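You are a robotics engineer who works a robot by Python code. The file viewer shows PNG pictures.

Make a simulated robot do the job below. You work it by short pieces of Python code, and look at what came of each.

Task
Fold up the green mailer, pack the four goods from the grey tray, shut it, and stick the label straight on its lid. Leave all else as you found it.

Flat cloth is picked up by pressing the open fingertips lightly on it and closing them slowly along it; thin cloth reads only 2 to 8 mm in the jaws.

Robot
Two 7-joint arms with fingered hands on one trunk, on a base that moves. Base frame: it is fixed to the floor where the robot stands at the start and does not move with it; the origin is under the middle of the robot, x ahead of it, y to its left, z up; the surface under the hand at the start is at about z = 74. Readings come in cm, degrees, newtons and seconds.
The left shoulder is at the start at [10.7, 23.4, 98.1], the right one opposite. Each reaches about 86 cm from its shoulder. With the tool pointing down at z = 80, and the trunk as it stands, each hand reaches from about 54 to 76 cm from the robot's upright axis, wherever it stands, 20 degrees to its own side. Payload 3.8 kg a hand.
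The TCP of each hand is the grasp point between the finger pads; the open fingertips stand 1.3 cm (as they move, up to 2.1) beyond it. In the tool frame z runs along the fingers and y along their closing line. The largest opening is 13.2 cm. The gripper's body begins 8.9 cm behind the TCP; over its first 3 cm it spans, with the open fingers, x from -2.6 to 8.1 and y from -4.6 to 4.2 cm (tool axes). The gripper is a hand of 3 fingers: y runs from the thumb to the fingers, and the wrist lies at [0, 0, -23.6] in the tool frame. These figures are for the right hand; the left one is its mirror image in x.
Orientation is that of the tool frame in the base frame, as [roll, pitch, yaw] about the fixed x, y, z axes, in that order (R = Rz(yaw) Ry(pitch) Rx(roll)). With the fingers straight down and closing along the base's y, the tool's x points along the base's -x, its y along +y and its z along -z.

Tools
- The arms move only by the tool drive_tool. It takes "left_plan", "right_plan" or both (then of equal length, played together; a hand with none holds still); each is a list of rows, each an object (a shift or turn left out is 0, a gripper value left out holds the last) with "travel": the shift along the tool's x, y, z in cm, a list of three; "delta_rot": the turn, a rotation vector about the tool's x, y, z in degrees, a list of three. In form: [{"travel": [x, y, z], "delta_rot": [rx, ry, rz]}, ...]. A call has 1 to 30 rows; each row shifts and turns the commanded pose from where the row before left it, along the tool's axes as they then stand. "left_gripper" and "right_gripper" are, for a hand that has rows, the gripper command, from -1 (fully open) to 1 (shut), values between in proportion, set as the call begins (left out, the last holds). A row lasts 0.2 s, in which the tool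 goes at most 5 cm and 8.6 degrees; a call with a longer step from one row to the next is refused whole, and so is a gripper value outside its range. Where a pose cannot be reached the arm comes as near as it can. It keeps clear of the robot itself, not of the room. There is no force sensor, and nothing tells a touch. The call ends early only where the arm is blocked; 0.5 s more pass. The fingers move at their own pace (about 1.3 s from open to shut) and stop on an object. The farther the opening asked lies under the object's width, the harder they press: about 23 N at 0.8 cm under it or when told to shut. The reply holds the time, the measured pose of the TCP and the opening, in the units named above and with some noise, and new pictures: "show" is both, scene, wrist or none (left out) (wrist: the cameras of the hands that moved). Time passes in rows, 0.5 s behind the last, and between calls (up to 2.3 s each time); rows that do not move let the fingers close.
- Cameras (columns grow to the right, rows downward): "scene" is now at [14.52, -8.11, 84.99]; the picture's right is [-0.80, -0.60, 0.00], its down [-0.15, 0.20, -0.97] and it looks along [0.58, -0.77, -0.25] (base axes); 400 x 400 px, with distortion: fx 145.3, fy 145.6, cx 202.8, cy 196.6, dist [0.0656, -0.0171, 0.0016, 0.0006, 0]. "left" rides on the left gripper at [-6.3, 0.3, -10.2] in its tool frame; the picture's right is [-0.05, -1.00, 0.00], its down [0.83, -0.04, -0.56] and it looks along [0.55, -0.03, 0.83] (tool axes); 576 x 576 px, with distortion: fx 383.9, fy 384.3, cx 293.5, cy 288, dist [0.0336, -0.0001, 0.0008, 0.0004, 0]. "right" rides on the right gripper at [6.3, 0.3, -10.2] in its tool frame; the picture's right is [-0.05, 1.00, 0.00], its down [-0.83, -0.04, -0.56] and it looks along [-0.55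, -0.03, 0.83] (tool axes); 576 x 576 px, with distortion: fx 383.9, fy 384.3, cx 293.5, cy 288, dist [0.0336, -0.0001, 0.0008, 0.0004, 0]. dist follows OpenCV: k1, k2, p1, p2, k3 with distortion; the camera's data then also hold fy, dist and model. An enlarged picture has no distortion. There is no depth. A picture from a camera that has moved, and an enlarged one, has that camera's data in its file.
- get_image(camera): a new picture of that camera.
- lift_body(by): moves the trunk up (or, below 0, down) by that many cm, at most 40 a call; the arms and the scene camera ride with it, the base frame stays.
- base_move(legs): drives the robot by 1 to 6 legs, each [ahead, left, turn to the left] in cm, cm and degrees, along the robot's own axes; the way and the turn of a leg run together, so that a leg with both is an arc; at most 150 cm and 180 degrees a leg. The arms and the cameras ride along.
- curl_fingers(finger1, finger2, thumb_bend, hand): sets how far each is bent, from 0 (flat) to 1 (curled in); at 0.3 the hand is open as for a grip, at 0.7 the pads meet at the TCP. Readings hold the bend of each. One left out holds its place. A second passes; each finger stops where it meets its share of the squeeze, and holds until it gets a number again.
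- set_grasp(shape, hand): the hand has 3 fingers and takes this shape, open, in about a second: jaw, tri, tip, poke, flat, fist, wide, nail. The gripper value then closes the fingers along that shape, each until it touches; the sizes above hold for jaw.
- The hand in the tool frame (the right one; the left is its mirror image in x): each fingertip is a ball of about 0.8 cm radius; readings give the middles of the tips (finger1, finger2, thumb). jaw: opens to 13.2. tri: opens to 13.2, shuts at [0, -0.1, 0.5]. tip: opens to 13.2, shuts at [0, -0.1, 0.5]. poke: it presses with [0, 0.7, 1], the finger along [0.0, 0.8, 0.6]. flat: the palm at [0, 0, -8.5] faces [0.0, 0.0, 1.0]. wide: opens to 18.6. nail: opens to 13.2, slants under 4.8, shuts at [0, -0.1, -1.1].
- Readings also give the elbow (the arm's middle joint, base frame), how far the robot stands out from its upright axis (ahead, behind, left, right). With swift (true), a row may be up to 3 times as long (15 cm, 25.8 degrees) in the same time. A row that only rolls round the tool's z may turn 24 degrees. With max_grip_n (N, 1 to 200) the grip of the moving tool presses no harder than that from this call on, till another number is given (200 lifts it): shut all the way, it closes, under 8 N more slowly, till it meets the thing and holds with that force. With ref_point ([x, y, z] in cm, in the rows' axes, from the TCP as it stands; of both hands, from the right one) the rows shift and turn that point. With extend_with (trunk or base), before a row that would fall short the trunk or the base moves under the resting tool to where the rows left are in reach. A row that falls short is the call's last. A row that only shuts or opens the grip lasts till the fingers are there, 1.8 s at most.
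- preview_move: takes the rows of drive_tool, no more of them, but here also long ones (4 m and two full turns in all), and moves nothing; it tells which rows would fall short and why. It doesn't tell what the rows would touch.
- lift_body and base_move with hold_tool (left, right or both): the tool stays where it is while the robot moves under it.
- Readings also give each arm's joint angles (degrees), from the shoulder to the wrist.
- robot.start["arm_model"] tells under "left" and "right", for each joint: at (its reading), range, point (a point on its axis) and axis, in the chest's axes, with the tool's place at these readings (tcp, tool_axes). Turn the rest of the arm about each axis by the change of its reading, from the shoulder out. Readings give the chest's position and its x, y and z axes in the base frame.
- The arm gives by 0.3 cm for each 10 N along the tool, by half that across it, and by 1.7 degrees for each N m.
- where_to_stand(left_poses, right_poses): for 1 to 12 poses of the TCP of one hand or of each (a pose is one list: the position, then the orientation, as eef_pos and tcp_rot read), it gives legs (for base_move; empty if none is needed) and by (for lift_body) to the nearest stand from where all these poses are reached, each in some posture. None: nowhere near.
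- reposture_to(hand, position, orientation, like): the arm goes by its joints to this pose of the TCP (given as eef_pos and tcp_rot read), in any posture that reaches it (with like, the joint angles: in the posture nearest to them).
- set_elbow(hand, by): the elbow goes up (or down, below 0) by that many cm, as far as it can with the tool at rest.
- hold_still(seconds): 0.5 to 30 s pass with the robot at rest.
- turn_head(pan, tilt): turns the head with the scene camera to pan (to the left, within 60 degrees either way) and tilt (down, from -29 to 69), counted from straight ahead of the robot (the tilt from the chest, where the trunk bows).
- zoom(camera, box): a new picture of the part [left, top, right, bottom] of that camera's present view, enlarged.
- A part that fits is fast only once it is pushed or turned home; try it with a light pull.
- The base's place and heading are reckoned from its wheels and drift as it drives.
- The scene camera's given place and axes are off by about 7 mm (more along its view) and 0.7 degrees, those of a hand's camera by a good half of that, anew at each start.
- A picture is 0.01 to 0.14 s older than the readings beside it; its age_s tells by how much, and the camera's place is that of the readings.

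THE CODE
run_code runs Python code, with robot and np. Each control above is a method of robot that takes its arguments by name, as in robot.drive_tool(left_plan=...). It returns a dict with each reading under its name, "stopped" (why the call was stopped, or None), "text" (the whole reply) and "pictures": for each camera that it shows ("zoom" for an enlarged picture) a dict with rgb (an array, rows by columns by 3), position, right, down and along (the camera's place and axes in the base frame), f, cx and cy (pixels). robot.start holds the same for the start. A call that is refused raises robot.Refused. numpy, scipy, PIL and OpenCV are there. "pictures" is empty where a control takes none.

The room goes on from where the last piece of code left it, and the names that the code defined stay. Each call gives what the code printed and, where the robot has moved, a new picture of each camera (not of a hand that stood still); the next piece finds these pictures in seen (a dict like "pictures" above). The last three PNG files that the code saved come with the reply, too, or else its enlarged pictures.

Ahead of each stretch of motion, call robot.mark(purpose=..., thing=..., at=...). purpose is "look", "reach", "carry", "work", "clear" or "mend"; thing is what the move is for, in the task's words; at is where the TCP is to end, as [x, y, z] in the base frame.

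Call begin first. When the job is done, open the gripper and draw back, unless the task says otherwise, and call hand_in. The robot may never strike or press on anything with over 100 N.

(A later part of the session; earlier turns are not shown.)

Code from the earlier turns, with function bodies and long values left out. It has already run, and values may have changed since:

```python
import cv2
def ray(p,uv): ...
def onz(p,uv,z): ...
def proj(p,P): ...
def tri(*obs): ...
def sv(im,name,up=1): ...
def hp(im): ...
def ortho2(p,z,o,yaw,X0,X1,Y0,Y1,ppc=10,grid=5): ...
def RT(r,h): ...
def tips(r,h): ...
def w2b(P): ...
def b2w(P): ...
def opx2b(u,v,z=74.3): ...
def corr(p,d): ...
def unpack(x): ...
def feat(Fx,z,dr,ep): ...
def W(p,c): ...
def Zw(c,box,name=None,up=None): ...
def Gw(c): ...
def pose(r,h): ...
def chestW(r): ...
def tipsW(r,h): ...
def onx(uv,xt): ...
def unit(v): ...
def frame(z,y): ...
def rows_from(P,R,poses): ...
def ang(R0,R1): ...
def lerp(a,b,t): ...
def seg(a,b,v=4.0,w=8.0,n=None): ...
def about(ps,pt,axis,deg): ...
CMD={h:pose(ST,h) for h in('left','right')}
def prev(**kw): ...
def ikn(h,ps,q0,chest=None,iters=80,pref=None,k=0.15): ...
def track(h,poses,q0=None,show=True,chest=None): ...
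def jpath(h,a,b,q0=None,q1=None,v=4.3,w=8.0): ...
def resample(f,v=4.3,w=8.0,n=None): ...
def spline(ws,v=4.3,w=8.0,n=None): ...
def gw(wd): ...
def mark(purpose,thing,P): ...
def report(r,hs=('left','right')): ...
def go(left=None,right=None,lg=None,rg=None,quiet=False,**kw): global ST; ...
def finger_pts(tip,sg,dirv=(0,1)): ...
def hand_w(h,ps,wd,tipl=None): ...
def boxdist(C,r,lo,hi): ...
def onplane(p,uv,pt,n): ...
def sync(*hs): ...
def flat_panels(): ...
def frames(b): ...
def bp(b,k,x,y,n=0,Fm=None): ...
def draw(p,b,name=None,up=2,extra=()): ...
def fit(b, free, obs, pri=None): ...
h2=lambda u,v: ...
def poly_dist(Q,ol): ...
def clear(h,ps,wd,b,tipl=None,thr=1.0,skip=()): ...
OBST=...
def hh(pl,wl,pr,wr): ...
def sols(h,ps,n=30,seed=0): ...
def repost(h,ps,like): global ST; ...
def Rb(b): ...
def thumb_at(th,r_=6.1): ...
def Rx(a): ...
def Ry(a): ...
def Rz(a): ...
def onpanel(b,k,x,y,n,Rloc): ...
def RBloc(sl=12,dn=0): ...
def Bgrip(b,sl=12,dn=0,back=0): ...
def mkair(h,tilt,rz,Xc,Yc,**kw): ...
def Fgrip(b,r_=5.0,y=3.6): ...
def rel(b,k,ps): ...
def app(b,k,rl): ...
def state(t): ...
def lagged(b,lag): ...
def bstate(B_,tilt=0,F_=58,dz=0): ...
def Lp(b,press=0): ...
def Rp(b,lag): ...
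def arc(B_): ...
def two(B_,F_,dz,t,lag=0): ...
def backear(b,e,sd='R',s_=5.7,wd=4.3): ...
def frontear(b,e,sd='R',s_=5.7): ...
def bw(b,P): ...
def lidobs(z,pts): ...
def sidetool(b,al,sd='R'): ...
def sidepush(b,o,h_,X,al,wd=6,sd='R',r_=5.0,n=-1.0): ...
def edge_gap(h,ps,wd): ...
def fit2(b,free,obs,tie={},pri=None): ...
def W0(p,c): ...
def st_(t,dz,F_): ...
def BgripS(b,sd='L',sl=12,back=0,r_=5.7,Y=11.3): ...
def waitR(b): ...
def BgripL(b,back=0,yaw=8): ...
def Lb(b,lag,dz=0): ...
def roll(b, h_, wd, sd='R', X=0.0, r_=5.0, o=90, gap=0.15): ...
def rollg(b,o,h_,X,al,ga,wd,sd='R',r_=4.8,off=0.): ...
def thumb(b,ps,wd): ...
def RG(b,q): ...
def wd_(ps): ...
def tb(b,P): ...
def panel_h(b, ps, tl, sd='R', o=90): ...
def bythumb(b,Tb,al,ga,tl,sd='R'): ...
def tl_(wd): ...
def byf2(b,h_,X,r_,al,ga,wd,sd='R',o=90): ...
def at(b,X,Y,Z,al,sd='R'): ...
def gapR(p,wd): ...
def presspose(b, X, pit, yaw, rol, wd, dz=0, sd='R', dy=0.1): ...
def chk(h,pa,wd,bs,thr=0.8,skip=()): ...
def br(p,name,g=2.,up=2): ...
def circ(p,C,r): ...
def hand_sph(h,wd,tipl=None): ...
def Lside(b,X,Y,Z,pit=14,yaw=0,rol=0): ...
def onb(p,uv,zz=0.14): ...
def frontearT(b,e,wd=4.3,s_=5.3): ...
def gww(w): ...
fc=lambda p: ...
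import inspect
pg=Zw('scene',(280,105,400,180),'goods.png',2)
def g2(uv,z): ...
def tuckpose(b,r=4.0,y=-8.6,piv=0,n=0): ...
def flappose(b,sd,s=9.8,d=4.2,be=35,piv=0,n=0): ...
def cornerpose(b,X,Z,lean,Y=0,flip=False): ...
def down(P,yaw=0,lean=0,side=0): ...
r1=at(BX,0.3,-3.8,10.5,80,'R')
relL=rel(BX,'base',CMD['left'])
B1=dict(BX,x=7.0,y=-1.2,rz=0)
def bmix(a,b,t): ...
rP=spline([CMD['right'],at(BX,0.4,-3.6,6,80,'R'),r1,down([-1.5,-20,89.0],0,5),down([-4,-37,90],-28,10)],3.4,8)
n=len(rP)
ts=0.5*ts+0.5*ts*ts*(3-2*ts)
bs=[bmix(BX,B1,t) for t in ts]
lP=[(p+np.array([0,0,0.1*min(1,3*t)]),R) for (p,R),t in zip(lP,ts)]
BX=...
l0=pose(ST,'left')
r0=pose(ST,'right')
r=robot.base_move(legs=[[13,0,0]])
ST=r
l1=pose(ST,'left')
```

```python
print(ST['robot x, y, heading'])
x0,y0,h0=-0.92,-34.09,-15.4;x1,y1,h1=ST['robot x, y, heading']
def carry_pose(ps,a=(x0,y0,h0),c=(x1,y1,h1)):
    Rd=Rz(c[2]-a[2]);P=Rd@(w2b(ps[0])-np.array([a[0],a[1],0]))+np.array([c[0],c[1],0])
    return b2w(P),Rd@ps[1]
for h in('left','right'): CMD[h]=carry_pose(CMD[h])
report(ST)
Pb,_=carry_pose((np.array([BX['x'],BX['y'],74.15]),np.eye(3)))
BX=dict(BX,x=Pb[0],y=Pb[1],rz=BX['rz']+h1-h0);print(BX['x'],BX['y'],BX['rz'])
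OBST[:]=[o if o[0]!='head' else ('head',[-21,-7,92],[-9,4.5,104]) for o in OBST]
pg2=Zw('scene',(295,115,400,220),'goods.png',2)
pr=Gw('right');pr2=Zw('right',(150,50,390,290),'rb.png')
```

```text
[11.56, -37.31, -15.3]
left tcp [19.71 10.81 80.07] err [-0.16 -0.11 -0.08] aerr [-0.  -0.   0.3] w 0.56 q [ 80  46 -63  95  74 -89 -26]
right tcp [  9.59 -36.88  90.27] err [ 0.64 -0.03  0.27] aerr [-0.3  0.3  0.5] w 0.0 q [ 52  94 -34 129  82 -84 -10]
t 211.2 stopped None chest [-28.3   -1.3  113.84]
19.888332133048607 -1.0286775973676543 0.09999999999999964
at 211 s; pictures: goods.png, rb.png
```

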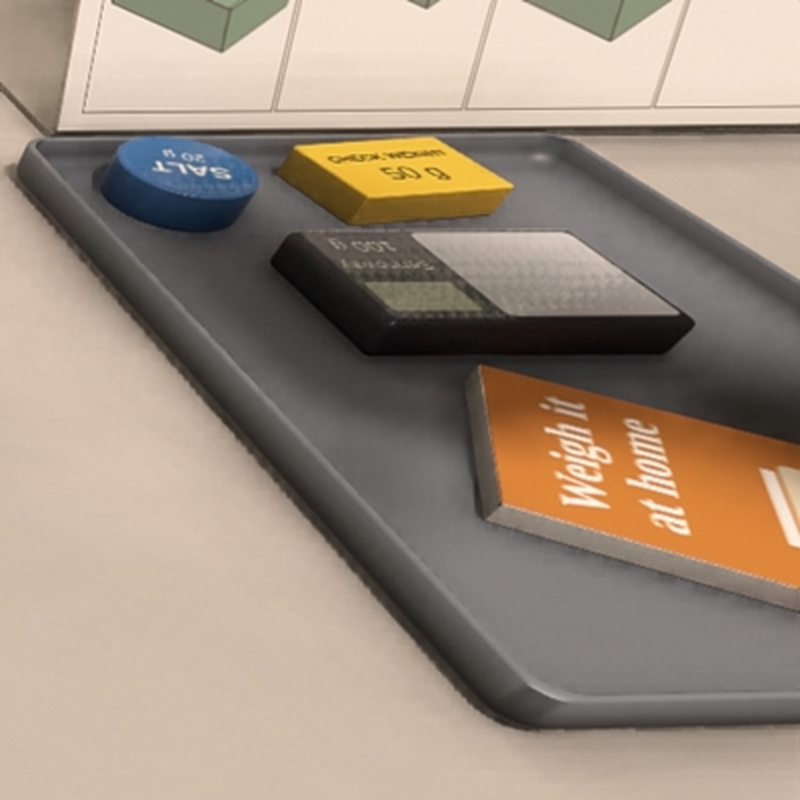

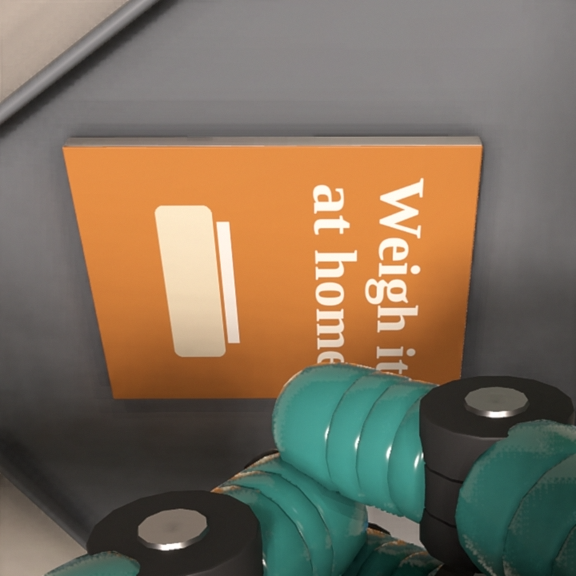

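```python
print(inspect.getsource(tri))
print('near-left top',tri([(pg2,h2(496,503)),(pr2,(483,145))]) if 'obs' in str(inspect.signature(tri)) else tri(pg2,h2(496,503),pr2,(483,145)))
def g3(uv,z): return onz(pg2,h2(*uv),z)[0]
for z in (74.8,75.0,75.2):
    A=[onz(pr2,uv,z)[0] for uv in [(63,147),(483,145),(114,398)]]
    print(z,np.round(A,2),np.linalg.norm(A[0]-A[1]),np.linalg.norm(A[0]-A[2]),g3((496,503),z),g3((479,365),z))
def hgt(top,bot,zb=74.3):
    B=g3(bot,zb);d=ray(pg2,h2(*top))[0];c=pg2['position']
    t=((B-c)[:2]@d[:2])/(d[:2]@d[:2]);return B,(c+t*d)
print('book',hgt((496,503),(488,523)))
print('scale',hgt((696,320),(661,352)),hgt((388,316),(362,353)))
print('yel',hgt((515,186),(490,214)),hgt((368,192),(348,224)))
```

```text
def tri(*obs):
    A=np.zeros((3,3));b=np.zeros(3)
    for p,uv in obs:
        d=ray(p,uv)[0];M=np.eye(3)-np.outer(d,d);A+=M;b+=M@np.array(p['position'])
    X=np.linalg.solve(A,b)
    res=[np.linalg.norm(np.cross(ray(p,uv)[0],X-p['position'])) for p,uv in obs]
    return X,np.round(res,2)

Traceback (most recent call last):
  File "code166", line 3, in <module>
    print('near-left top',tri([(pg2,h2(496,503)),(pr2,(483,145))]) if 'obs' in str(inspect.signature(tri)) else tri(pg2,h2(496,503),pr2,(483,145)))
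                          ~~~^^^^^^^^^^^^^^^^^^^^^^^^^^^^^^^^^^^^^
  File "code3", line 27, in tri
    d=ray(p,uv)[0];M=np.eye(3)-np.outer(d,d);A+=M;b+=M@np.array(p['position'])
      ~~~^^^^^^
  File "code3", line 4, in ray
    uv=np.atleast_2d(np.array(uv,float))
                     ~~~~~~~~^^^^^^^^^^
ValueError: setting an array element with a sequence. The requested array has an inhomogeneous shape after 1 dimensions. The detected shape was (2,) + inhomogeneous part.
at 211 s; pictures: none, as the robot has not moved
```

```python
print('near-left top',tri((pg2,h2(496,503)),(pr2,(483,145))))
print('stereo scene',tri((pg2,h2(496,503)),(pg,h2(303,440))),tri((pg2,h2(479,365)),(pg,h2(309,358))))
def g3(uv,z): return onz(pg2,h2(*uv),z)[0]
for z in (74.8,75.0,75.2):
    A=[onz(pr2,uv,z)[0] for uv in [(63,147),(483,145),(114,398)]]
    print(z,np.round(A,2),np.linalg.norm(A[0]-A[1]),np.linalg.norm(A[0]-A[2]),g3((496,503),z),g3((479,365),z))
def hgt(top,bot,zb=74.3):
    B=g3(bot,zb);d=ray(pg2,h2(*top))[0];c=pg2['position']
    t=((B-c)[:2]@d[:2])/(d[:2]@d[:2]);return B,(c+t*d)
print('book',hgt((496,503),(488,523)))
print('scale',hgt((696,320),(661,352)),hgt((388,316),(362,353)))
print('yel',hgt((515,186),(490,214)),hgt((368,192),(348,224)))
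print('scale top',[g3(uv,75.9) for uv in [(293,232),(585,230),(696,320),(388,316)]])
print('yel top',[g3(uv,75.8) for uv in [(297,145),(440,138),(515,186),(368,192)]])
print('tin',g3((188,170),75.8),g3((117,158),75.8),g3((259,183),75.8))
print('card bottom',g3((57,131),74.2),g3((790,129),74.2))
```

```text
near-left top (array([ 12.09, -33.79,  75.16]), array([0.07, 0.07]))
stereo scene (array([ 12.54, -34.3 ,  74.85]), array([0.02, 0.02])) (array([ 18.53, -37.63,  75.15]), array([0.01, 0.01]))
74.8 [[  6.85 -43.02  74.8 ]
 [ 12.16 -33.83  74.8 ]
 [ 13.3  -46.76  74.8 ]] 10.613820460379955 7.463998503834738 [ 12.57 -34.35  74.8 ] [ 19.  -38.2  74.8]
75.0 [[  6.81 -42.94  75.  ]
 [ 12.08 -33.83  75.  ]
 [ 13.22 -46.65  75.  ]] 10.526393633136532 7.402516993932077 [ 12.36 -34.04  75.  ] [ 18.72 -37.86  75.  ]
75.2 [[  6.78 -42.85  75.2 ]
 [ 12.01 -33.82  75.2 ]
 [ 13.13 -46.53  75.2 ]] 10.43896680589311 7.341035484029416 [ 12.14 -33.74  75.2 ] [ 18.45 -37.52  75.2 ]
book (array([ 12.29, -34.31,  74.3 ]), array([ 12.46, -34.19,  74.9 ]))
scale (array([ 20.42, -45.55,  74.3 ]), array([ 20.4 , -45.56,  75.54])) (array([ 20.34, -35.64,  74.3 ]), array([ 20.41, -35.57,  75.66]))
yel (array([ 29.24, -45.91,  74.3 ]), array([ 29.21, -45.94,  75.44])) (array([ 28.49, -40.05,  74.3 ]), array([ 28.55, -39.99,  75.54]))
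scale top [array([ 25.1 , -35.04,  75.9 ]), array([ 25.27, -45.28,  75.9 ]), array([ 19.86, -44.8 ,  75.9 ]), array([ 20.05, -35.18,  75.9 ])]
yel top [array([ 31.65, -38.96,  75.8 ]), array([ 32.25, -44.86,  75.8 ]), array([ 28.52, -45.18,  75.8 ]), array([ 28.06, -39.5 ,  75.8 ])]
tin [ 29.66 -33.77  75.8 ] [ 30.58 -31.54  75.8 ] [ 28.7  -35.89  75.8 ]
card bottom [ 36.13 -32.44  74.2 ] [ 36.48 -63.65  74.2 ]
at 211 s; pictures: none, as the robot has not moved
```

```python
for wd in (3.7,4.8,5.6,6,6.8,10,11,11.6,12.4):
    C,r,n=hand_sph('right',wd)
    m=[i for i in range(len(n)) if n[i][:2] in('f1','th')]
    out=[]
    for zmax in (1.5,3,4.5,6,7.5):
        mm=[i for i in m if -C[i,2]<zmax-1.3]
        out.append((zmax,round(max(C[i,1]+r[i] for i in mm),1),round(min(C[i,1]-r[i] for i in mm),1)))
    print(wd,out)
```

```text
3.7 [(1.5, np.float64(3.7), np.float64(-3.7)), (3, np.float64(4.6), np.float64(-4.6)), (4.5, np.float64(5.1), np.float64(-5.2)), (6, np.float64(6.1), np.float64(-6.2)), (7.5, np.float64(6.1), np.float64(-6.2))]
4.8 [(1.5, np.float64(4.2), np.float64(-4.2)), (3, np.float64(5.0), np.float64(-5.0)), (4.5, np.float64(5.5), np.float64(-5.6)), (6, np.float64(6.3), np.float64(-6.1)), (7.5, np.float64(6.3), np.float64(-6.4))]
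5.6 [(1.5, np.float64(4.6), np.float64(-4.6)), (3, np.float64(5.3), np.float64(-5.3)), (4.5, np.float64(5.7), np.float64(-5.8)), (6, np.float64(6.2), np.float64(-6.3)), (7.5, np.float64(6.5), np.float64(-6.6))]
6 [(1.5, np.float64(4.8), np.float64(-4.8)), (3, np.float64(5.4), np.float64(-5.3)), (4.5, np.float64(5.9), np.float64(-5.9)), (6, np.float64(6.3), np.float64(-6.4)), (7.5, np.float64(6.6), np.float64(-6.7))]
6.8 [(1.5, np.float64(5.1), np.float64(-5.2)), (3, np.float64(5.7), np.float64(-5.6)), (4.5, np.float64(6.1), np.float64(-6.1)), (6, np.float64(6.5), np.float64(-6.5)), (7.5, np.float64(6.7), np.float64(-6.8))]
10 [(1.5, np.float64(6.7), np.float64(-6.7)), (3, np.float64(6.8), np.float64(-6.8)), (4.5, np.float64(6.9), np.float64(-7.0)), (6, np.float64(6.9), np.float64(-7.0)), (7.5, np.float64(7.0), np.float64(-7.1))]
11 [(1.5, np.float64(7.1), np.float64(-7.2)), (3, np.float64(7.2), np.float64(-7.2)), (4.5, np.float64(7.3), np.float64(-7.3)), (6, np.float64(7.3), np.float64(-7.3)), (7.5, np.float64(7.3), np.float64(-7.3))]
11.6 [(1.5, np.float64(7.4), np.float64(-7.5)), (3, np.float64(7.4), np.float64(-7.5)), (4.5, np.float64(7.5), np.float64(-7.5)), (6, np.float64(7.5), np.float64(-7.5)), (7.5, np.float64(7.5), np.float64(-7.5))]
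12.4 [(1.5, np.float64(7.8), np.float64(-7.8)), (3, np.float64(7.8), np.float64(-7.8)), (4.5, np.float64(7.8), np.float64(-7.8)), (6, np.float64(7.8), np.float64(-7.8)), (7.5, np.float64(7.8), np.float64(-7.8))]
at 211 s; pictures: none, as the robot has not moved
```

```python
BX=dict(BX,B=90,lid=0,F=88)
def back(ps,d): return (ps[0]-ps[1][:,2]*d,ps[1])
# preview of the later flap phase
for be,pv in ((35,-22),(30,-22),(30,-30)):
    print('be',be,'pv',pv)
    q=None
    for th,l,p in ((0,0,0),(50,0,0),(102,0,pv*0.7),(102,20,pv),(102,42,pv)):
        b=dict(BX,fR=th,fL=th,lid=l,tuck=58)
        ps=flappose(b,'R',be=be,piv=p)
        q,e=ikn('right',ps,[76,51,-39,72,99,-83,-149] if q is None else q,iters=60)
        print(th,l,np.round(q).astype(int),'e%.1f'%e,clear('right',ps,0.3,b,thr=1.5,skip=('fR',)),hh(flappose(b,'L',be=be,piv=p),0.3,ps,0.3)[0])
Lw=back(flappose(BX,'L',be=32),8)
lP=spline([CMD['left'],at(BX,-0.1,12,10,90,'L'),(bp(BX,'base',-0.5,17,15),lerp(CMD['left'],Lw,0.3)[1]),(bp(BX,'base',3,21.5,21),lerp(CMD['left'],Lw,0.7)[1]),Lw],4.0,8)
lP=[CMD['left']]*2+lP
chk('left',lP,3.5,BX,thr=1.0)
BK=np.array([12.62,-40.22]);n=len(lP);print(n)
rP=spline([CMD['right'],down([BK[0]-0.5,BK[1]+0.4,82],-30,2),down([BK[0],BK[1],76.0],-30,0)],n=n)
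r=prev(left=lP,right=rP)
_=track('left',lP[3::4]);_=track('right',rP[-1:])
```

```text
be 35 pv -22
0 0 [  75   52  -39   76   99  -83 -147] e0.0 {} 26.6
50 0 [ 67  61 -42 114  65 -69 -68] e0.0 {} 21.4
102 0 [ 77  54 -55 121  44 -82  -4] e0.0 {'tuck': (1.4, 'f2prox+')} 11.5
102 20 [ 59  57 -59 134   6 -73   3] e0.0 {} 12.6
102 42 [ 43  51 -67 129 -40 -66  11] e0.0 {} 12.6
be 30 pv -22
0 0 [  78   53  -43   77   97  -83 -144] e0.0 {} 26.5
50 0 [ 73  61 -46 111  69 -72 -68] e0.0 {} 20.9
102 0 [ 79  55 -55 118  51 -81  -5] e0.0 {'tuck': (0.7, 'f2prox+')} 11.7
102 20 [ 63  59 -59 134  15 -72   4] e0.0 {'tuck': (0.9, 'f2prox+')} 12.8
102 42 [ 47  53 -67 131 -32 -67  11] e0.0 {'tuck': (0.9, 'f2prox+')} 12.8
be 30 pv -30
0 0 [  78   53  -43   77   97  -83 -144] e0.0 {} 26.5
50 0 [ 73  61 -46 111  69 -72 -68] e0.0 {} 20.9
102 0 [ 69  53 -44 119  50 -80 -13] e0.0 {'tuck': (0.9, 'f2prox+')} 12.6
102 20 [ 49  57 -44 133  17 -60  -9] e0.0 {'tuck': (1.2, 'f2prox+')} 14.2
102 42 [ 28  48 -45 129 -29 -44  -4] e0.0 {'tuck': (1.2, 'f2prox+')} 14.2
15
every row is in reach
left fingertips at the last pose, as now bent (base frame): [[71.7, -32.1, 96.9], [71.2, -34.1, 98.2], [73.5, -33.6, 97.6]]
right fingertips at the last pose, as now bent (base frame): [[42.9, -85.3, 75.9], [44.7, -86.9, 76.0], [43.4, -86.5, 76.2]]
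[19.6 11.7 86. ] [ 89  54 -68 101  83 -85 -31] e0.0 elb [  4.  39. 111.] wr [ 19.  13. 110.]
[19.8 17.7 91. ] [ 84  72 -61 109  91 -75 -70] e0.0 elb [ -2.  46. 114.] wr [ 17.  23. 114.]
[23.5 20.4 95.7] [  82   74  -54   96  106  -75 -117] e0.0 elb [ -3.  47. 114.] wr [ 21.  30. 117.]
[ 12.6 -40.2  76. ] [ 47  79 -43 105  77 -76 -24] e0.0 elb [-12. -55. 107.] wr [ 13. -40. 100.]
at 211 s; pictures: scene
```

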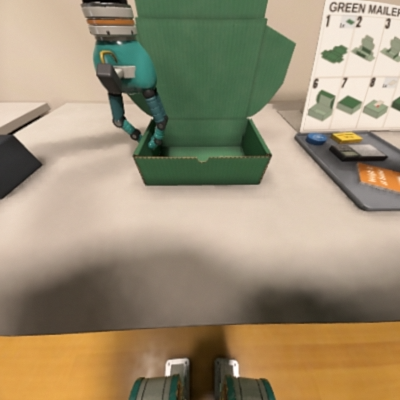

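```python
Lw=back(flappose(BX,'L',be=36),8)
lP=spline([CMD['left'],at(BX,-0.1,12,10,90,'L'),(bp(BX,'base',-0.5,17,15),lerp(CMD['left'],Lw,0.3)[1]),(bp(BX,'base',3,21.5,21),lerp(CMD['left'],Lw,0.7)[1]),Lw],4.0,8)
lP=[CMD['left']]*2+lP;n=len(lP)
chk('left',lP,3.5,BX,thr=1.0)
rP=spline([CMD['right'],down([BK[0]-0.5,BK[1]+0.4,82],-30,2),down([BK[0],BK[1],76.1],-30,0)],n=n)
mark('reach','booklet',rP[-1][0])
go(left=lP,right=rP,lg=gww(3.6),rg=gw(12.4))
print(tipsW(ST,'right'))
```

```text
left tcp [27.33 19.2  97.62] err [-0.47  0.16 -0.15] aerr [-0.1 -0.2  0.4] w 3.58 q [  78   62  -39   76  108  -87 -150]
right tcp [ 13.29 -40.39  76.49] err [ 0.67 -0.17  0.39] aerr [-0.1  0.3  0.5] w 12.33 q [ 47  78 -43 103  77 -78 -26]
t 215.2 stopped None chest [-28.32  -1.38 113.86]
[[ 15.7  -33.81  75.97]
 [ 17.83 -34.87  76.02]
 [  9.74 -46.57  76.04]]
at 215 s; pictures: scene, right, left
```

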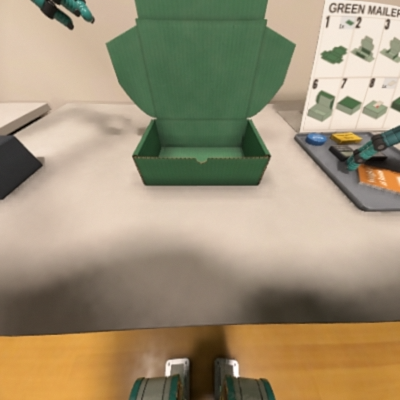

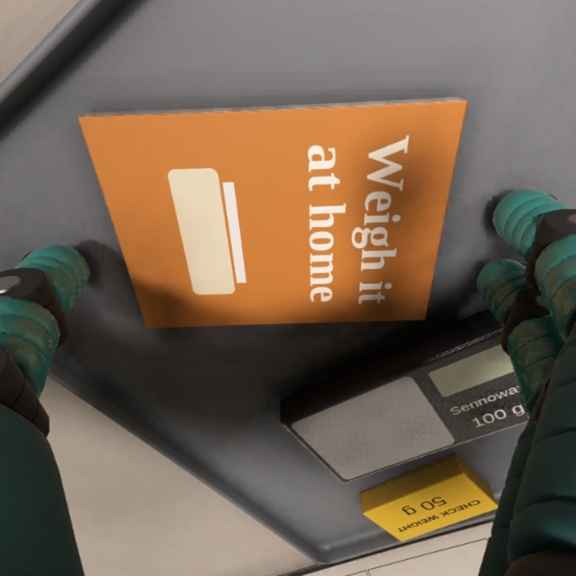

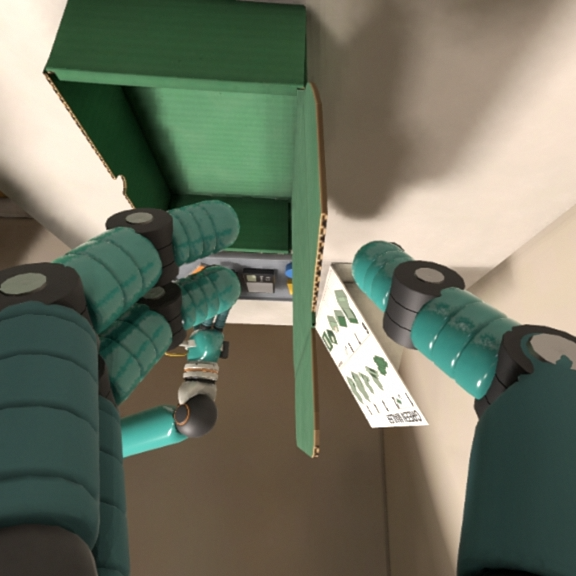

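```python
sync('left','right')
pr3=Gw('right')
cs=[(79,117),(467,100),(427,320),(146,326)]
for z in(74.9,75.1):
    A=np.array([onz(pr3,uv,z)[0] for uv in cs]);print(z,A.mean(0),[round(np.linalg.norm(A[i]-A[(i+1)%4]),2) for i in range(4)],np.degrees(np.arctan2(*(A[1]+A[2]-A[0]-A[3])[:2])))
print(tri((pr3,cs[0]),(pr2,(63,147))),tri((pr3,cs[1]),(pr2,(483,145))),tri((pr3,cs[3]),(pr2,(114,398))))
print('scale',[onz(pr3,uv,75.7)[0] for uv in [(289,426),(345,482)]],tri((pr3,(287,426)),(pg2,h2(696,320))))
print('yel',[onz(pr3,uv,75.6)[0] for uv in [(363,512),(461,473),(400,542),(497,508)]],tri((pr3,(363,512)),(pg2,h2(515,186))))
```

```text
74.9 [ 12.62 -40.41  74.9 ] [np.float64(10.62), np.float64(7.59), np.float64(10.79), np.float64(7.43)] 30.184460945110697
75.1 [ 12.54 -40.35  75.1 ] [np.float64(10.44), np.float64(7.46), np.float64(10.6), np.float64(7.3)] 30.18446094511071
(array([  6.77, -42.82,  75.42]), array([0.06, 0.06])) (array([ 12.15, -33.85,  74.63]), array([0.07, 0.07])) (array([ 12.84, -46.21,  75.74]), array([0.06, 0.06]))
scale [array([ 20.3 , -44.92,  75.7 ]), array([ 25.48, -44.89,  75.7 ])] (array([ 19.92, -44.82,  75.92]), array([0.06, 0.06]))
yel [array([ 28.71, -45.49,  75.6 ]), array([ 27.88, -39.74,  75.6 ]), array([ 32.85, -45.15,  75.6 ]), array([ 31.96, -39.21,  75.6 ])] (array([ 28.81, -45.53,  75.6 ]), array([0.05, 0.05]))
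at 215 s; pictures: none, as the robot has not moved
```

```python
G=down([12.55,-40.36,75.68],-30.1,0)
mark('reach','booklet',G[0])
go(right=seg(CMD['right'],G,n=2))
print(tipsW(ST,'right'))
e=pose(ST,'right')[0]-G[0]
if abs(e[2])<0.5:
    go(right=[G],rg=gw(9.0),max_grip_n=12)
    print(tipsW(ST,'right'))
```

```text
right tcp [ 12.45 -40.29  75.69] err [-0.1   0.07  0.01] aerr [-0.  -0.2 -0.4] w 12.33 q [ 46  78 -43 104  76 -76 -24]
t 216.0 stopped None chest [-28.33  -1.4  113.86]
[[ 14.97 -33.75  75.2 ]
 [ 17.09 -34.86  75.27]
 [  8.8  -46.41  75.2 ]]
right tcp [ 12.55 -40.49  75.85] err [-0.   -0.13  0.17] aerr [-0.1 -0.2 -0.4] w 9.79 q [ 46  78 -43 104  76 -77 -24]
t 217.3 stopped None chest [-28.34  -1.37 113.86]
[[ 14.25 -35.21  75.35]
 [ 16.46 -36.2   75.32]
 [  9.4  -45.79  75.37]]
at 217 s; pictures: scene, right
```

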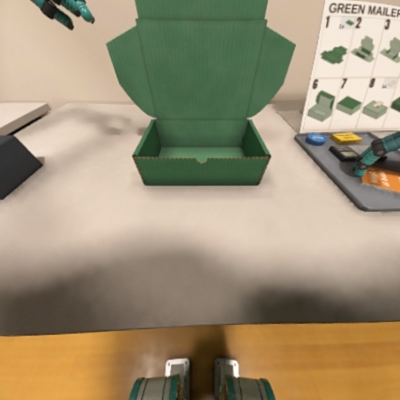

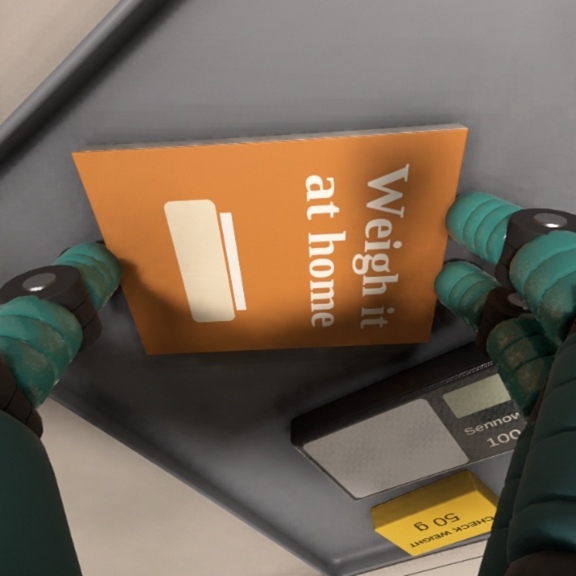

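```python
mark('carry','booklet',G[0]+[0,0,5])
go(right=[(G[0]+[0,0,z],G[1]) for z in(0.6,1.4,2.8,5)])
```

```text
right tcp [ 12.48 -40.18  80.66] err [-0.07  0.18 -0.02] aerr [-0.  -0.2 -0.4] w 8.37 q [ 48  83 -39 108  81 -80 -23]
t 218.6 stopped None chest [-28.32  -1.38 113.86]
at 219 s; pictures: scene, right
```

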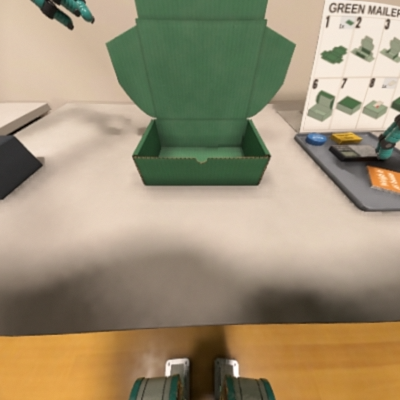

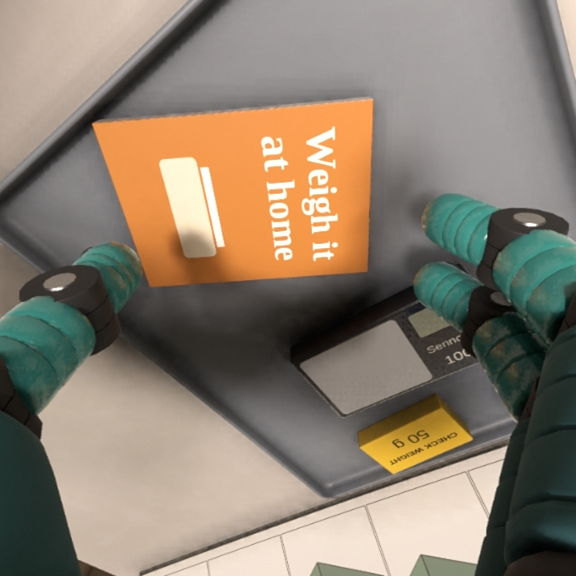

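```python
pr4=Gw('right')
cs=[(93,123),(372,98),(367,272),(149,287)]
for z in(74.7,74.9,75.1):
    A=np.array([onz(pr4,uv,z)[0] for uv in cs]);print(z,A.mean(0),[round(np.linalg.norm(A[i]-A[(i+1)%4]),2) for i in range(4)],np.degrees(np.arctan2(*(A[1]+A[2]-A[0]-A[3])[:2])))
A=np.array([onz(pr4,uv,74.95)[0] for uv in cs]);c=A.mean(0);yw=-np.degrees(np.arctan2(*(A[1]+A[2]-A[0]-A[3])[:2]))
G=down([c[0],c[1],75.3],yw+0.3,0)
mark('mend','booklet',G[0])
go(right=[(G[0]+[0,0,z],G[1]) for z in(5,4,2.6,1.4,0.5,0)],rg=gw(11.8))
print(tipsW(ST,'right'))
```

```text
74.7 [ 11.72 -42.01  74.7 ] [np.float64(10.66), np.float64(7.67), np.float64(10.81), np.float64(7.6)] 28.47054441911615
74.9 [ 11.67 -41.94  74.9 ] [np.float64(10.52), np.float64(7.58), np.float64(10.67), np.float64(7.5)] 28.470544419116145
75.1 [ 11.61 -41.88  75.1 ] [np.float64(10.39), np.float64(7.48), np.float64(10.54), np.float64(7.41)] 28.470544419116152
right tcp [ 11.55 -41.78  75.66] err [-0.1   0.15  0.36] aerr [ 0.1 -0.5 -0.4] w 11.82 q [ 43  81 -41 105  77 -74 -28]
t 220.2 stopped None chest [-28.38  -1.37 113.88]
[[ 13.71 -35.38  75.16]
 [ 15.85 -36.48  75.2 ]
 [  8.35 -47.79  75.28]]
at 220 s; pictures: scene, right
```

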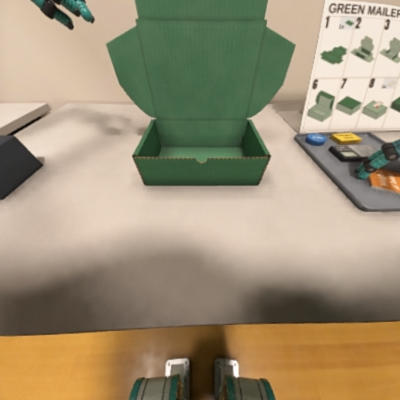

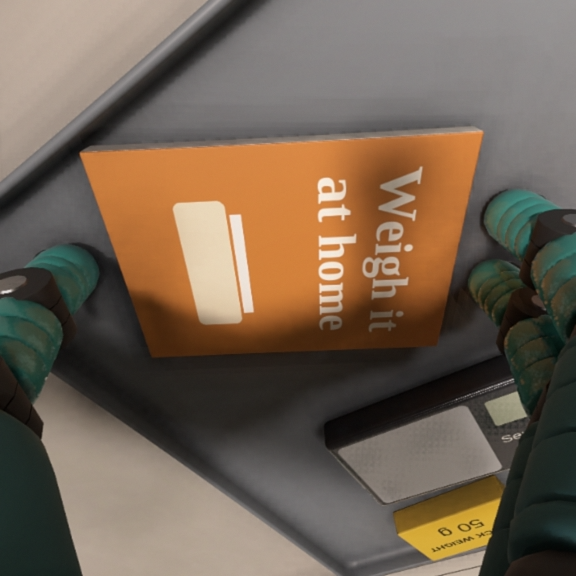

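```python
pa=Zw('scene',(345,150,390,195),'a.png',2)
pb_=Zw('right',(420,160,560,300),'b.png')
pc_=Zw('left',(330,225,430,325),'c.png')
print(ST['right_bend'],ST['right_fingertips'])
```

```text
[0.34, 0.34, 0.34] [[1.17, 6.65, 0.53], [-1.24, 6.71, 0.5], [-0.06, -6.81, 0.34]]
at 220 s; pictures: a.png, b.png, c.png
```

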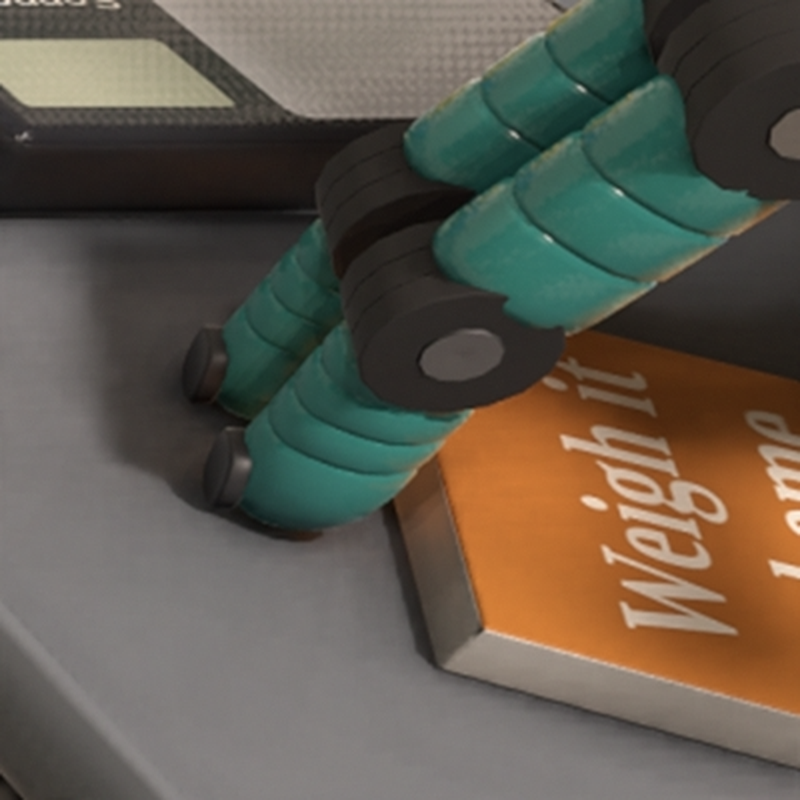

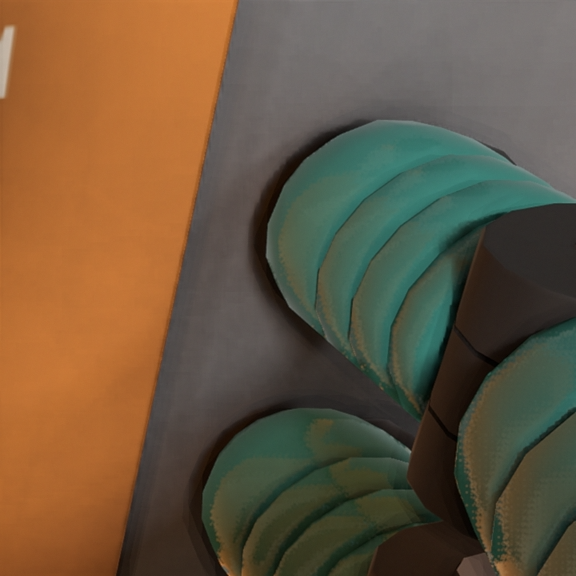

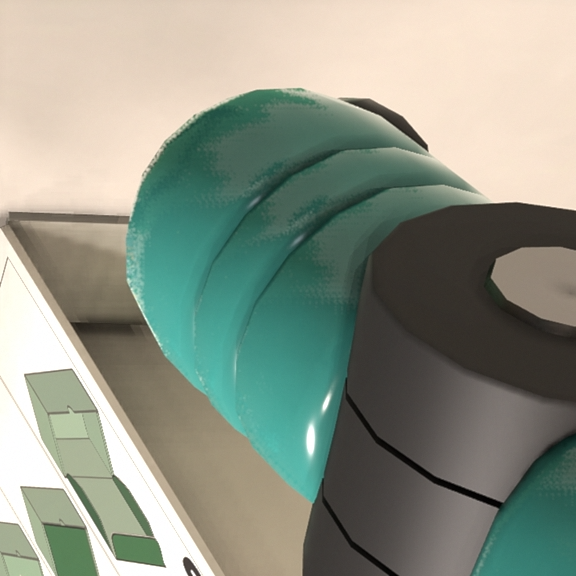

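```python
def hgt2(p,top,bot,zb):
    B=onz(p,bot,zb)[0];d=ray(p,top)[0];c=p['position']
    t=((B-c)[:2]@d[:2])/(d[:2]@d[:2]);return B,(c+t*d)
print(hgt2(pa,h2(484,630),h2(441,668),74.4))
pr5=Gw('right');pz=Zw('right',(440,100,520,180),'z.png')
print(tri((pa,h2(484,630)),(pr5,(482,130))))
T=tipsW(ST,'right')
im=cv2.resize(pa['rgb'],None,fx=2,fy=2,interpolation=cv2.INTER_CUBIC)
for t in T[:2]:
    uv=(proj(pa,t[None])[0]+0.5)*2;rr=0.8*pa['f']*2/((t-pa['position'])@pa['along'])
    cv2.circle(im,tuple(uv.astype(int)),int(rr),(255,0,0),1)
sv(im,'a.png',1)
cs=[(81,153),(482,130),(438,345),(152,357)]
for z in(74.7,74.9,75.1):
    A=np.array([onz(pr5,uv,z)[0] for uv in cs]);print(z,A.mean(0),[round(np.linalg.norm(A[i]-A[(i+1)%4]),2) for i in range(4)])
```

```text
(array([ 11.15, -35.73,  74.4 ]), array([ 11.16, -35.73,  75.01]))
(array([ 10.88, -35.54,  75.09]), array([0.15, 0.15]))
74.7 [ 11.73 -42.06  74.7 ] [np.float64(10.8), np.float64(7.72), np.float64(10.96), np.float64(7.66)]
74.9 [ 11.63 -41.99  74.9 ] [np.float64(10.6), np.float64(7.57), np.float64(10.75), np.float64(7.52)]
75.1 [ 11.53 -41.93  75.1 ] [np.float64(10.4), np.float64(7.43), np.float64(10.55), np.float64(7.37)]
at 220 s; pictures: z.png, a.png
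```

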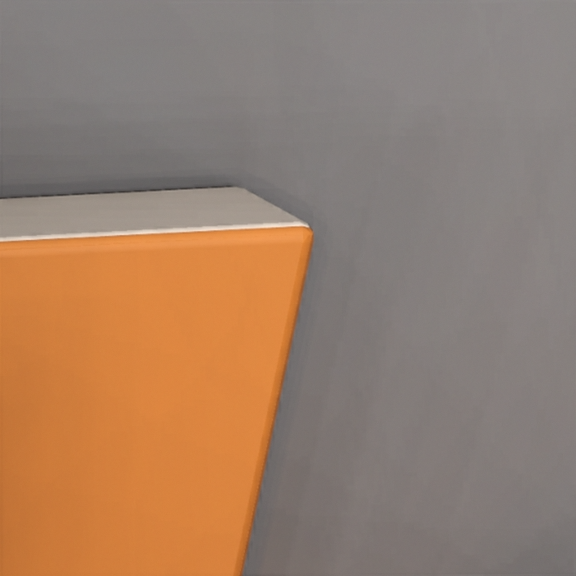

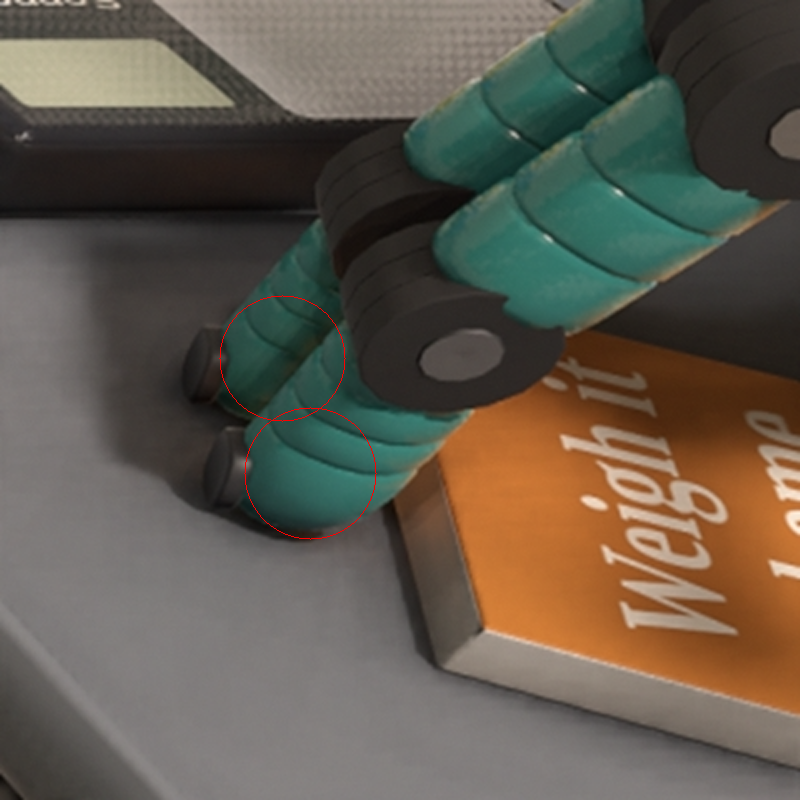

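```python
G2=(G[0]+[-0.03,0,0.17],G[1]@Rx(-0.35))
mark('mend','booklet',G2[0])
go(right=[G2],rg=gw(9.6),max_grip_n=8)
print(tipsW(ST,'right'),ST['right_fingertips'])
pa=Zw('scene',(345,150,390,195),'a.png',2)
```

```text
right tcp [ 11.59 -41.84  75.73] err [-0.03  0.09  0.26] aerr [-0.3 -0.3 -0.4] w 11.36 q [ 43  81 -41 105  77 -74 -28]
t 220.9 stopped None chest [-28.36  -1.36 113.86]
[[ 13.51 -35.83  75.19]
 [ 15.69 -36.94  75.18]
 [  8.59 -47.25  75.25]] [[1.19, 6.19, 0.55], [-1.25, 6.26, 0.58], [0.05, -6.19, 0.46]]
at 221 s; pictures: scene, right, a.png
```

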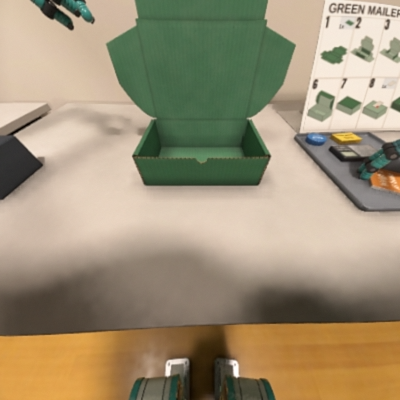

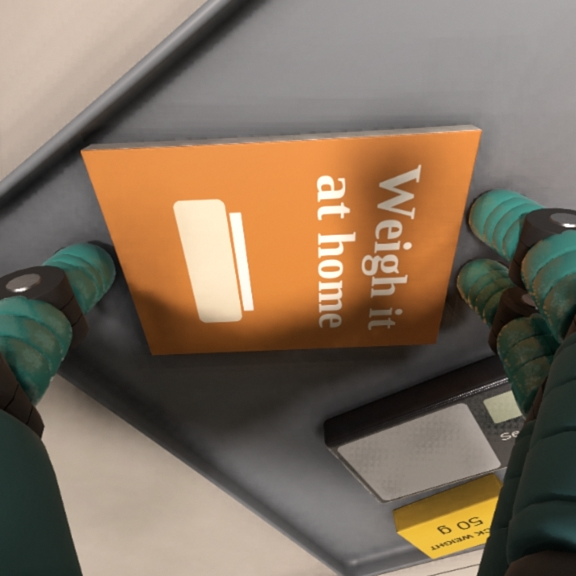

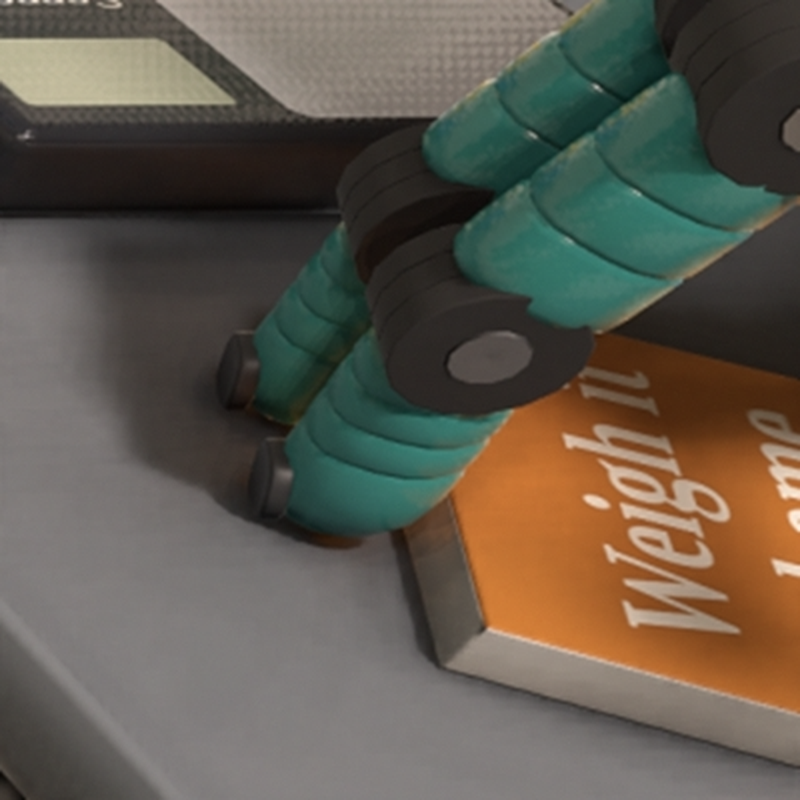

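```python
ST=robot.hold_still(seconds=0.8);report(ST,['right'])
print(tipsW(ST,'right'),ST['right_fingertips'])
pa=Zw('scene',(345,150,390,195),'a.png',2)
```

```text
right tcp [ 11.61 -41.8   75.73] err [-0.01  0.12  0.26] aerr [-0.4 -0.1 -0.3] w 10.41 q [ 43  81 -41 105  77 -74 -28]
t 221.7 stopped None chest [-28.34  -1.37 113.86]
[[ 13.39 -36.05  75.16]
 [ 15.47 -37.25  75.16]
 [  8.79 -46.97  75.17]] [[1.18, 5.9, 0.57], [-1.22, 5.84, 0.59], [0.02, -5.89, 0.55]]
at 222 s; pictures: scene, right, a.png
```

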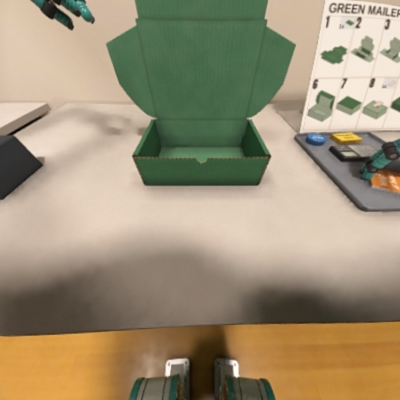

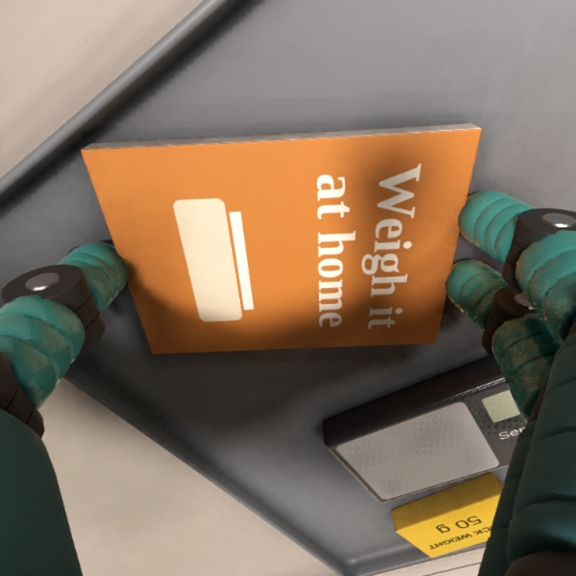

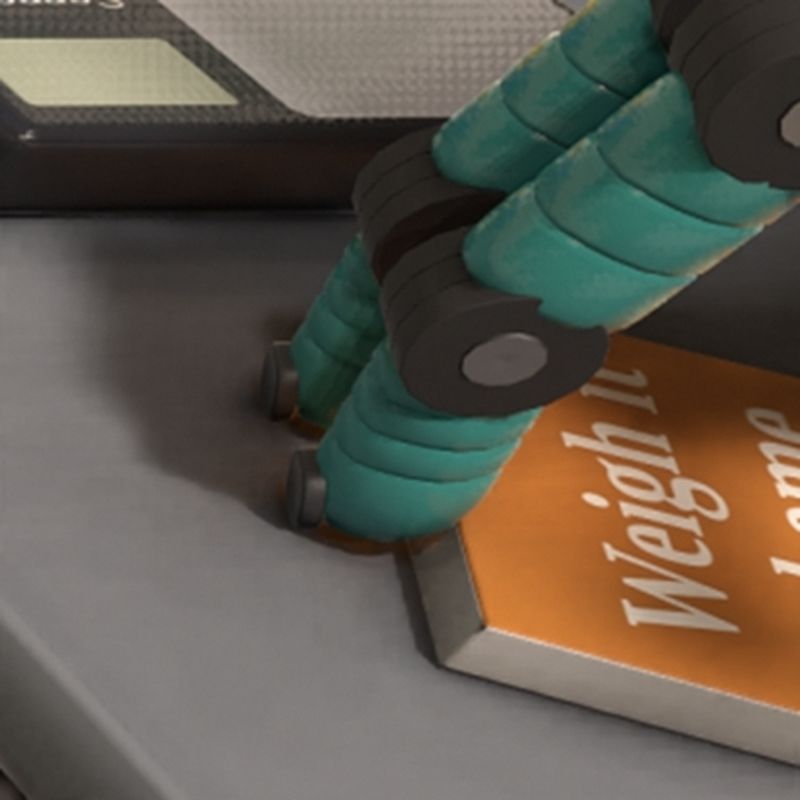

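```python
mark('carry','booklet',G2[0]+[0,0,3])
go(right=[(G2[0]+[0,0,z],G2[1]) for z in(0.3,0.7,1.3,2.1,2.9)])
print(tipsW(ST,'right'),ST['right_fingertips'])
pa=Zw('scene',(345,140,400,195),'a.png',2)
```

```text
right tcp [ 11.54 -41.7   78.34] err [-0.08  0.23 -0.03] aerr [-0.4  0.1 -0.4] w 10.37 q [ 44  83 -40 108  80 -76 -27]
t 223.0 stopped None chest [-28.32  -1.38 113.86]
[[ 13.33 -35.95  77.77]
 [ 15.41 -37.15  77.75]
 [  8.71 -46.86  77.79]] [[1.18, 5.9, 0.57], [-1.22, 5.84, 0.59], [0.02, -5.89, 0.55]]
at 223 s; pictures: scene, right, a.png
```

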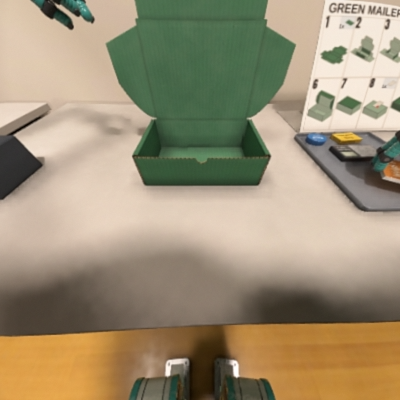

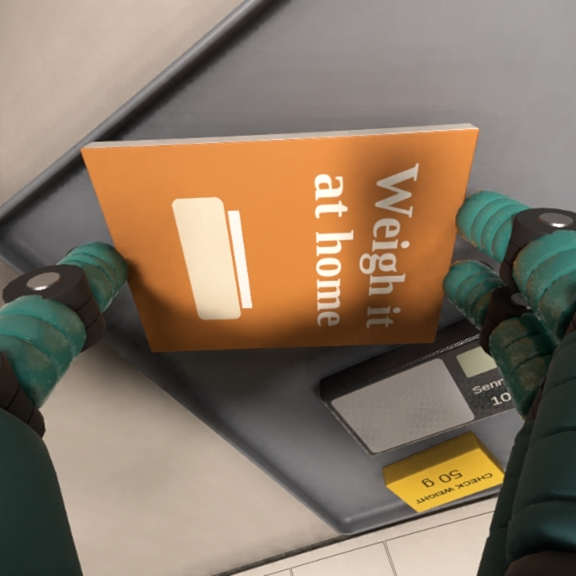

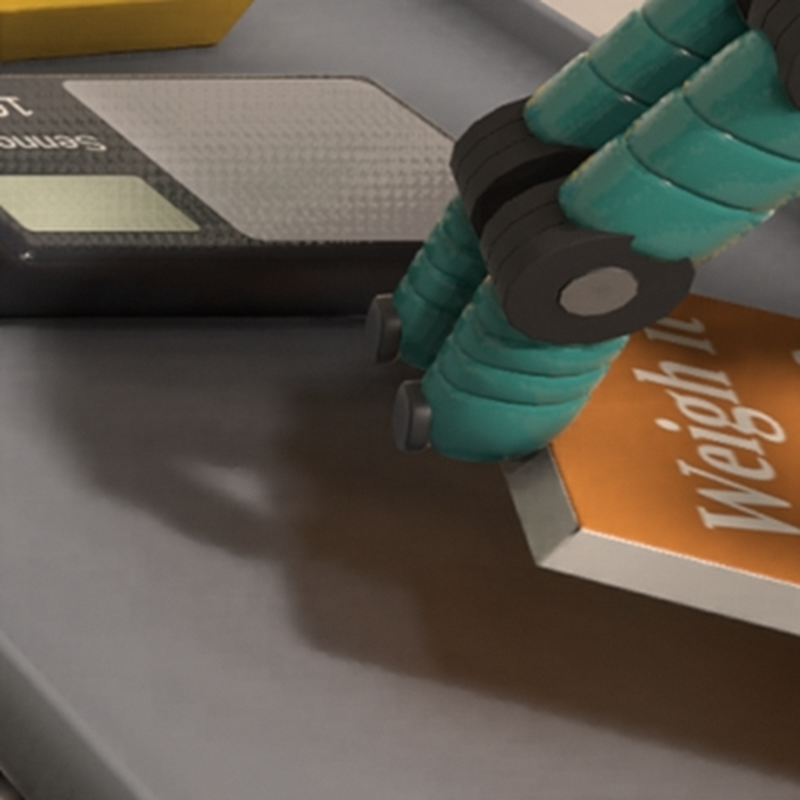

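```python
pr6=Gw('right');Pt,Rt=pose(ST,'right')
A=np.array([onz(pr6,uv,Pt[2]-0.7)[0] for uv in [(82,149),(478,128),(434,343),(151,351)]])
print(A.mean(0)-Pt,(A.mean(0)-Pt)@Rt,[round(np.linalg.norm(A[i]-A[(i+1)%4]),2) for i in range(4)],np.degrees(np.arctan2(*(A[1]+A[2]-A[0]-A[3])[:2])),np.degrees(np.arctan2(Rt[0,1],Rt[1,1])))
pz=Zw('scene',(100,0,300,200));draw(pz,BX,'d.png')
```

```text
[-0.17 -0.17 -0.7 ] [ 0.07 -0.24  0.7 ] [np.float64(10.48), np.float64(7.53), np.float64(10.59), np.float64(7.35)] 28.848418386676478 28.5603025768373
at 223 s; pictures: d.png
```

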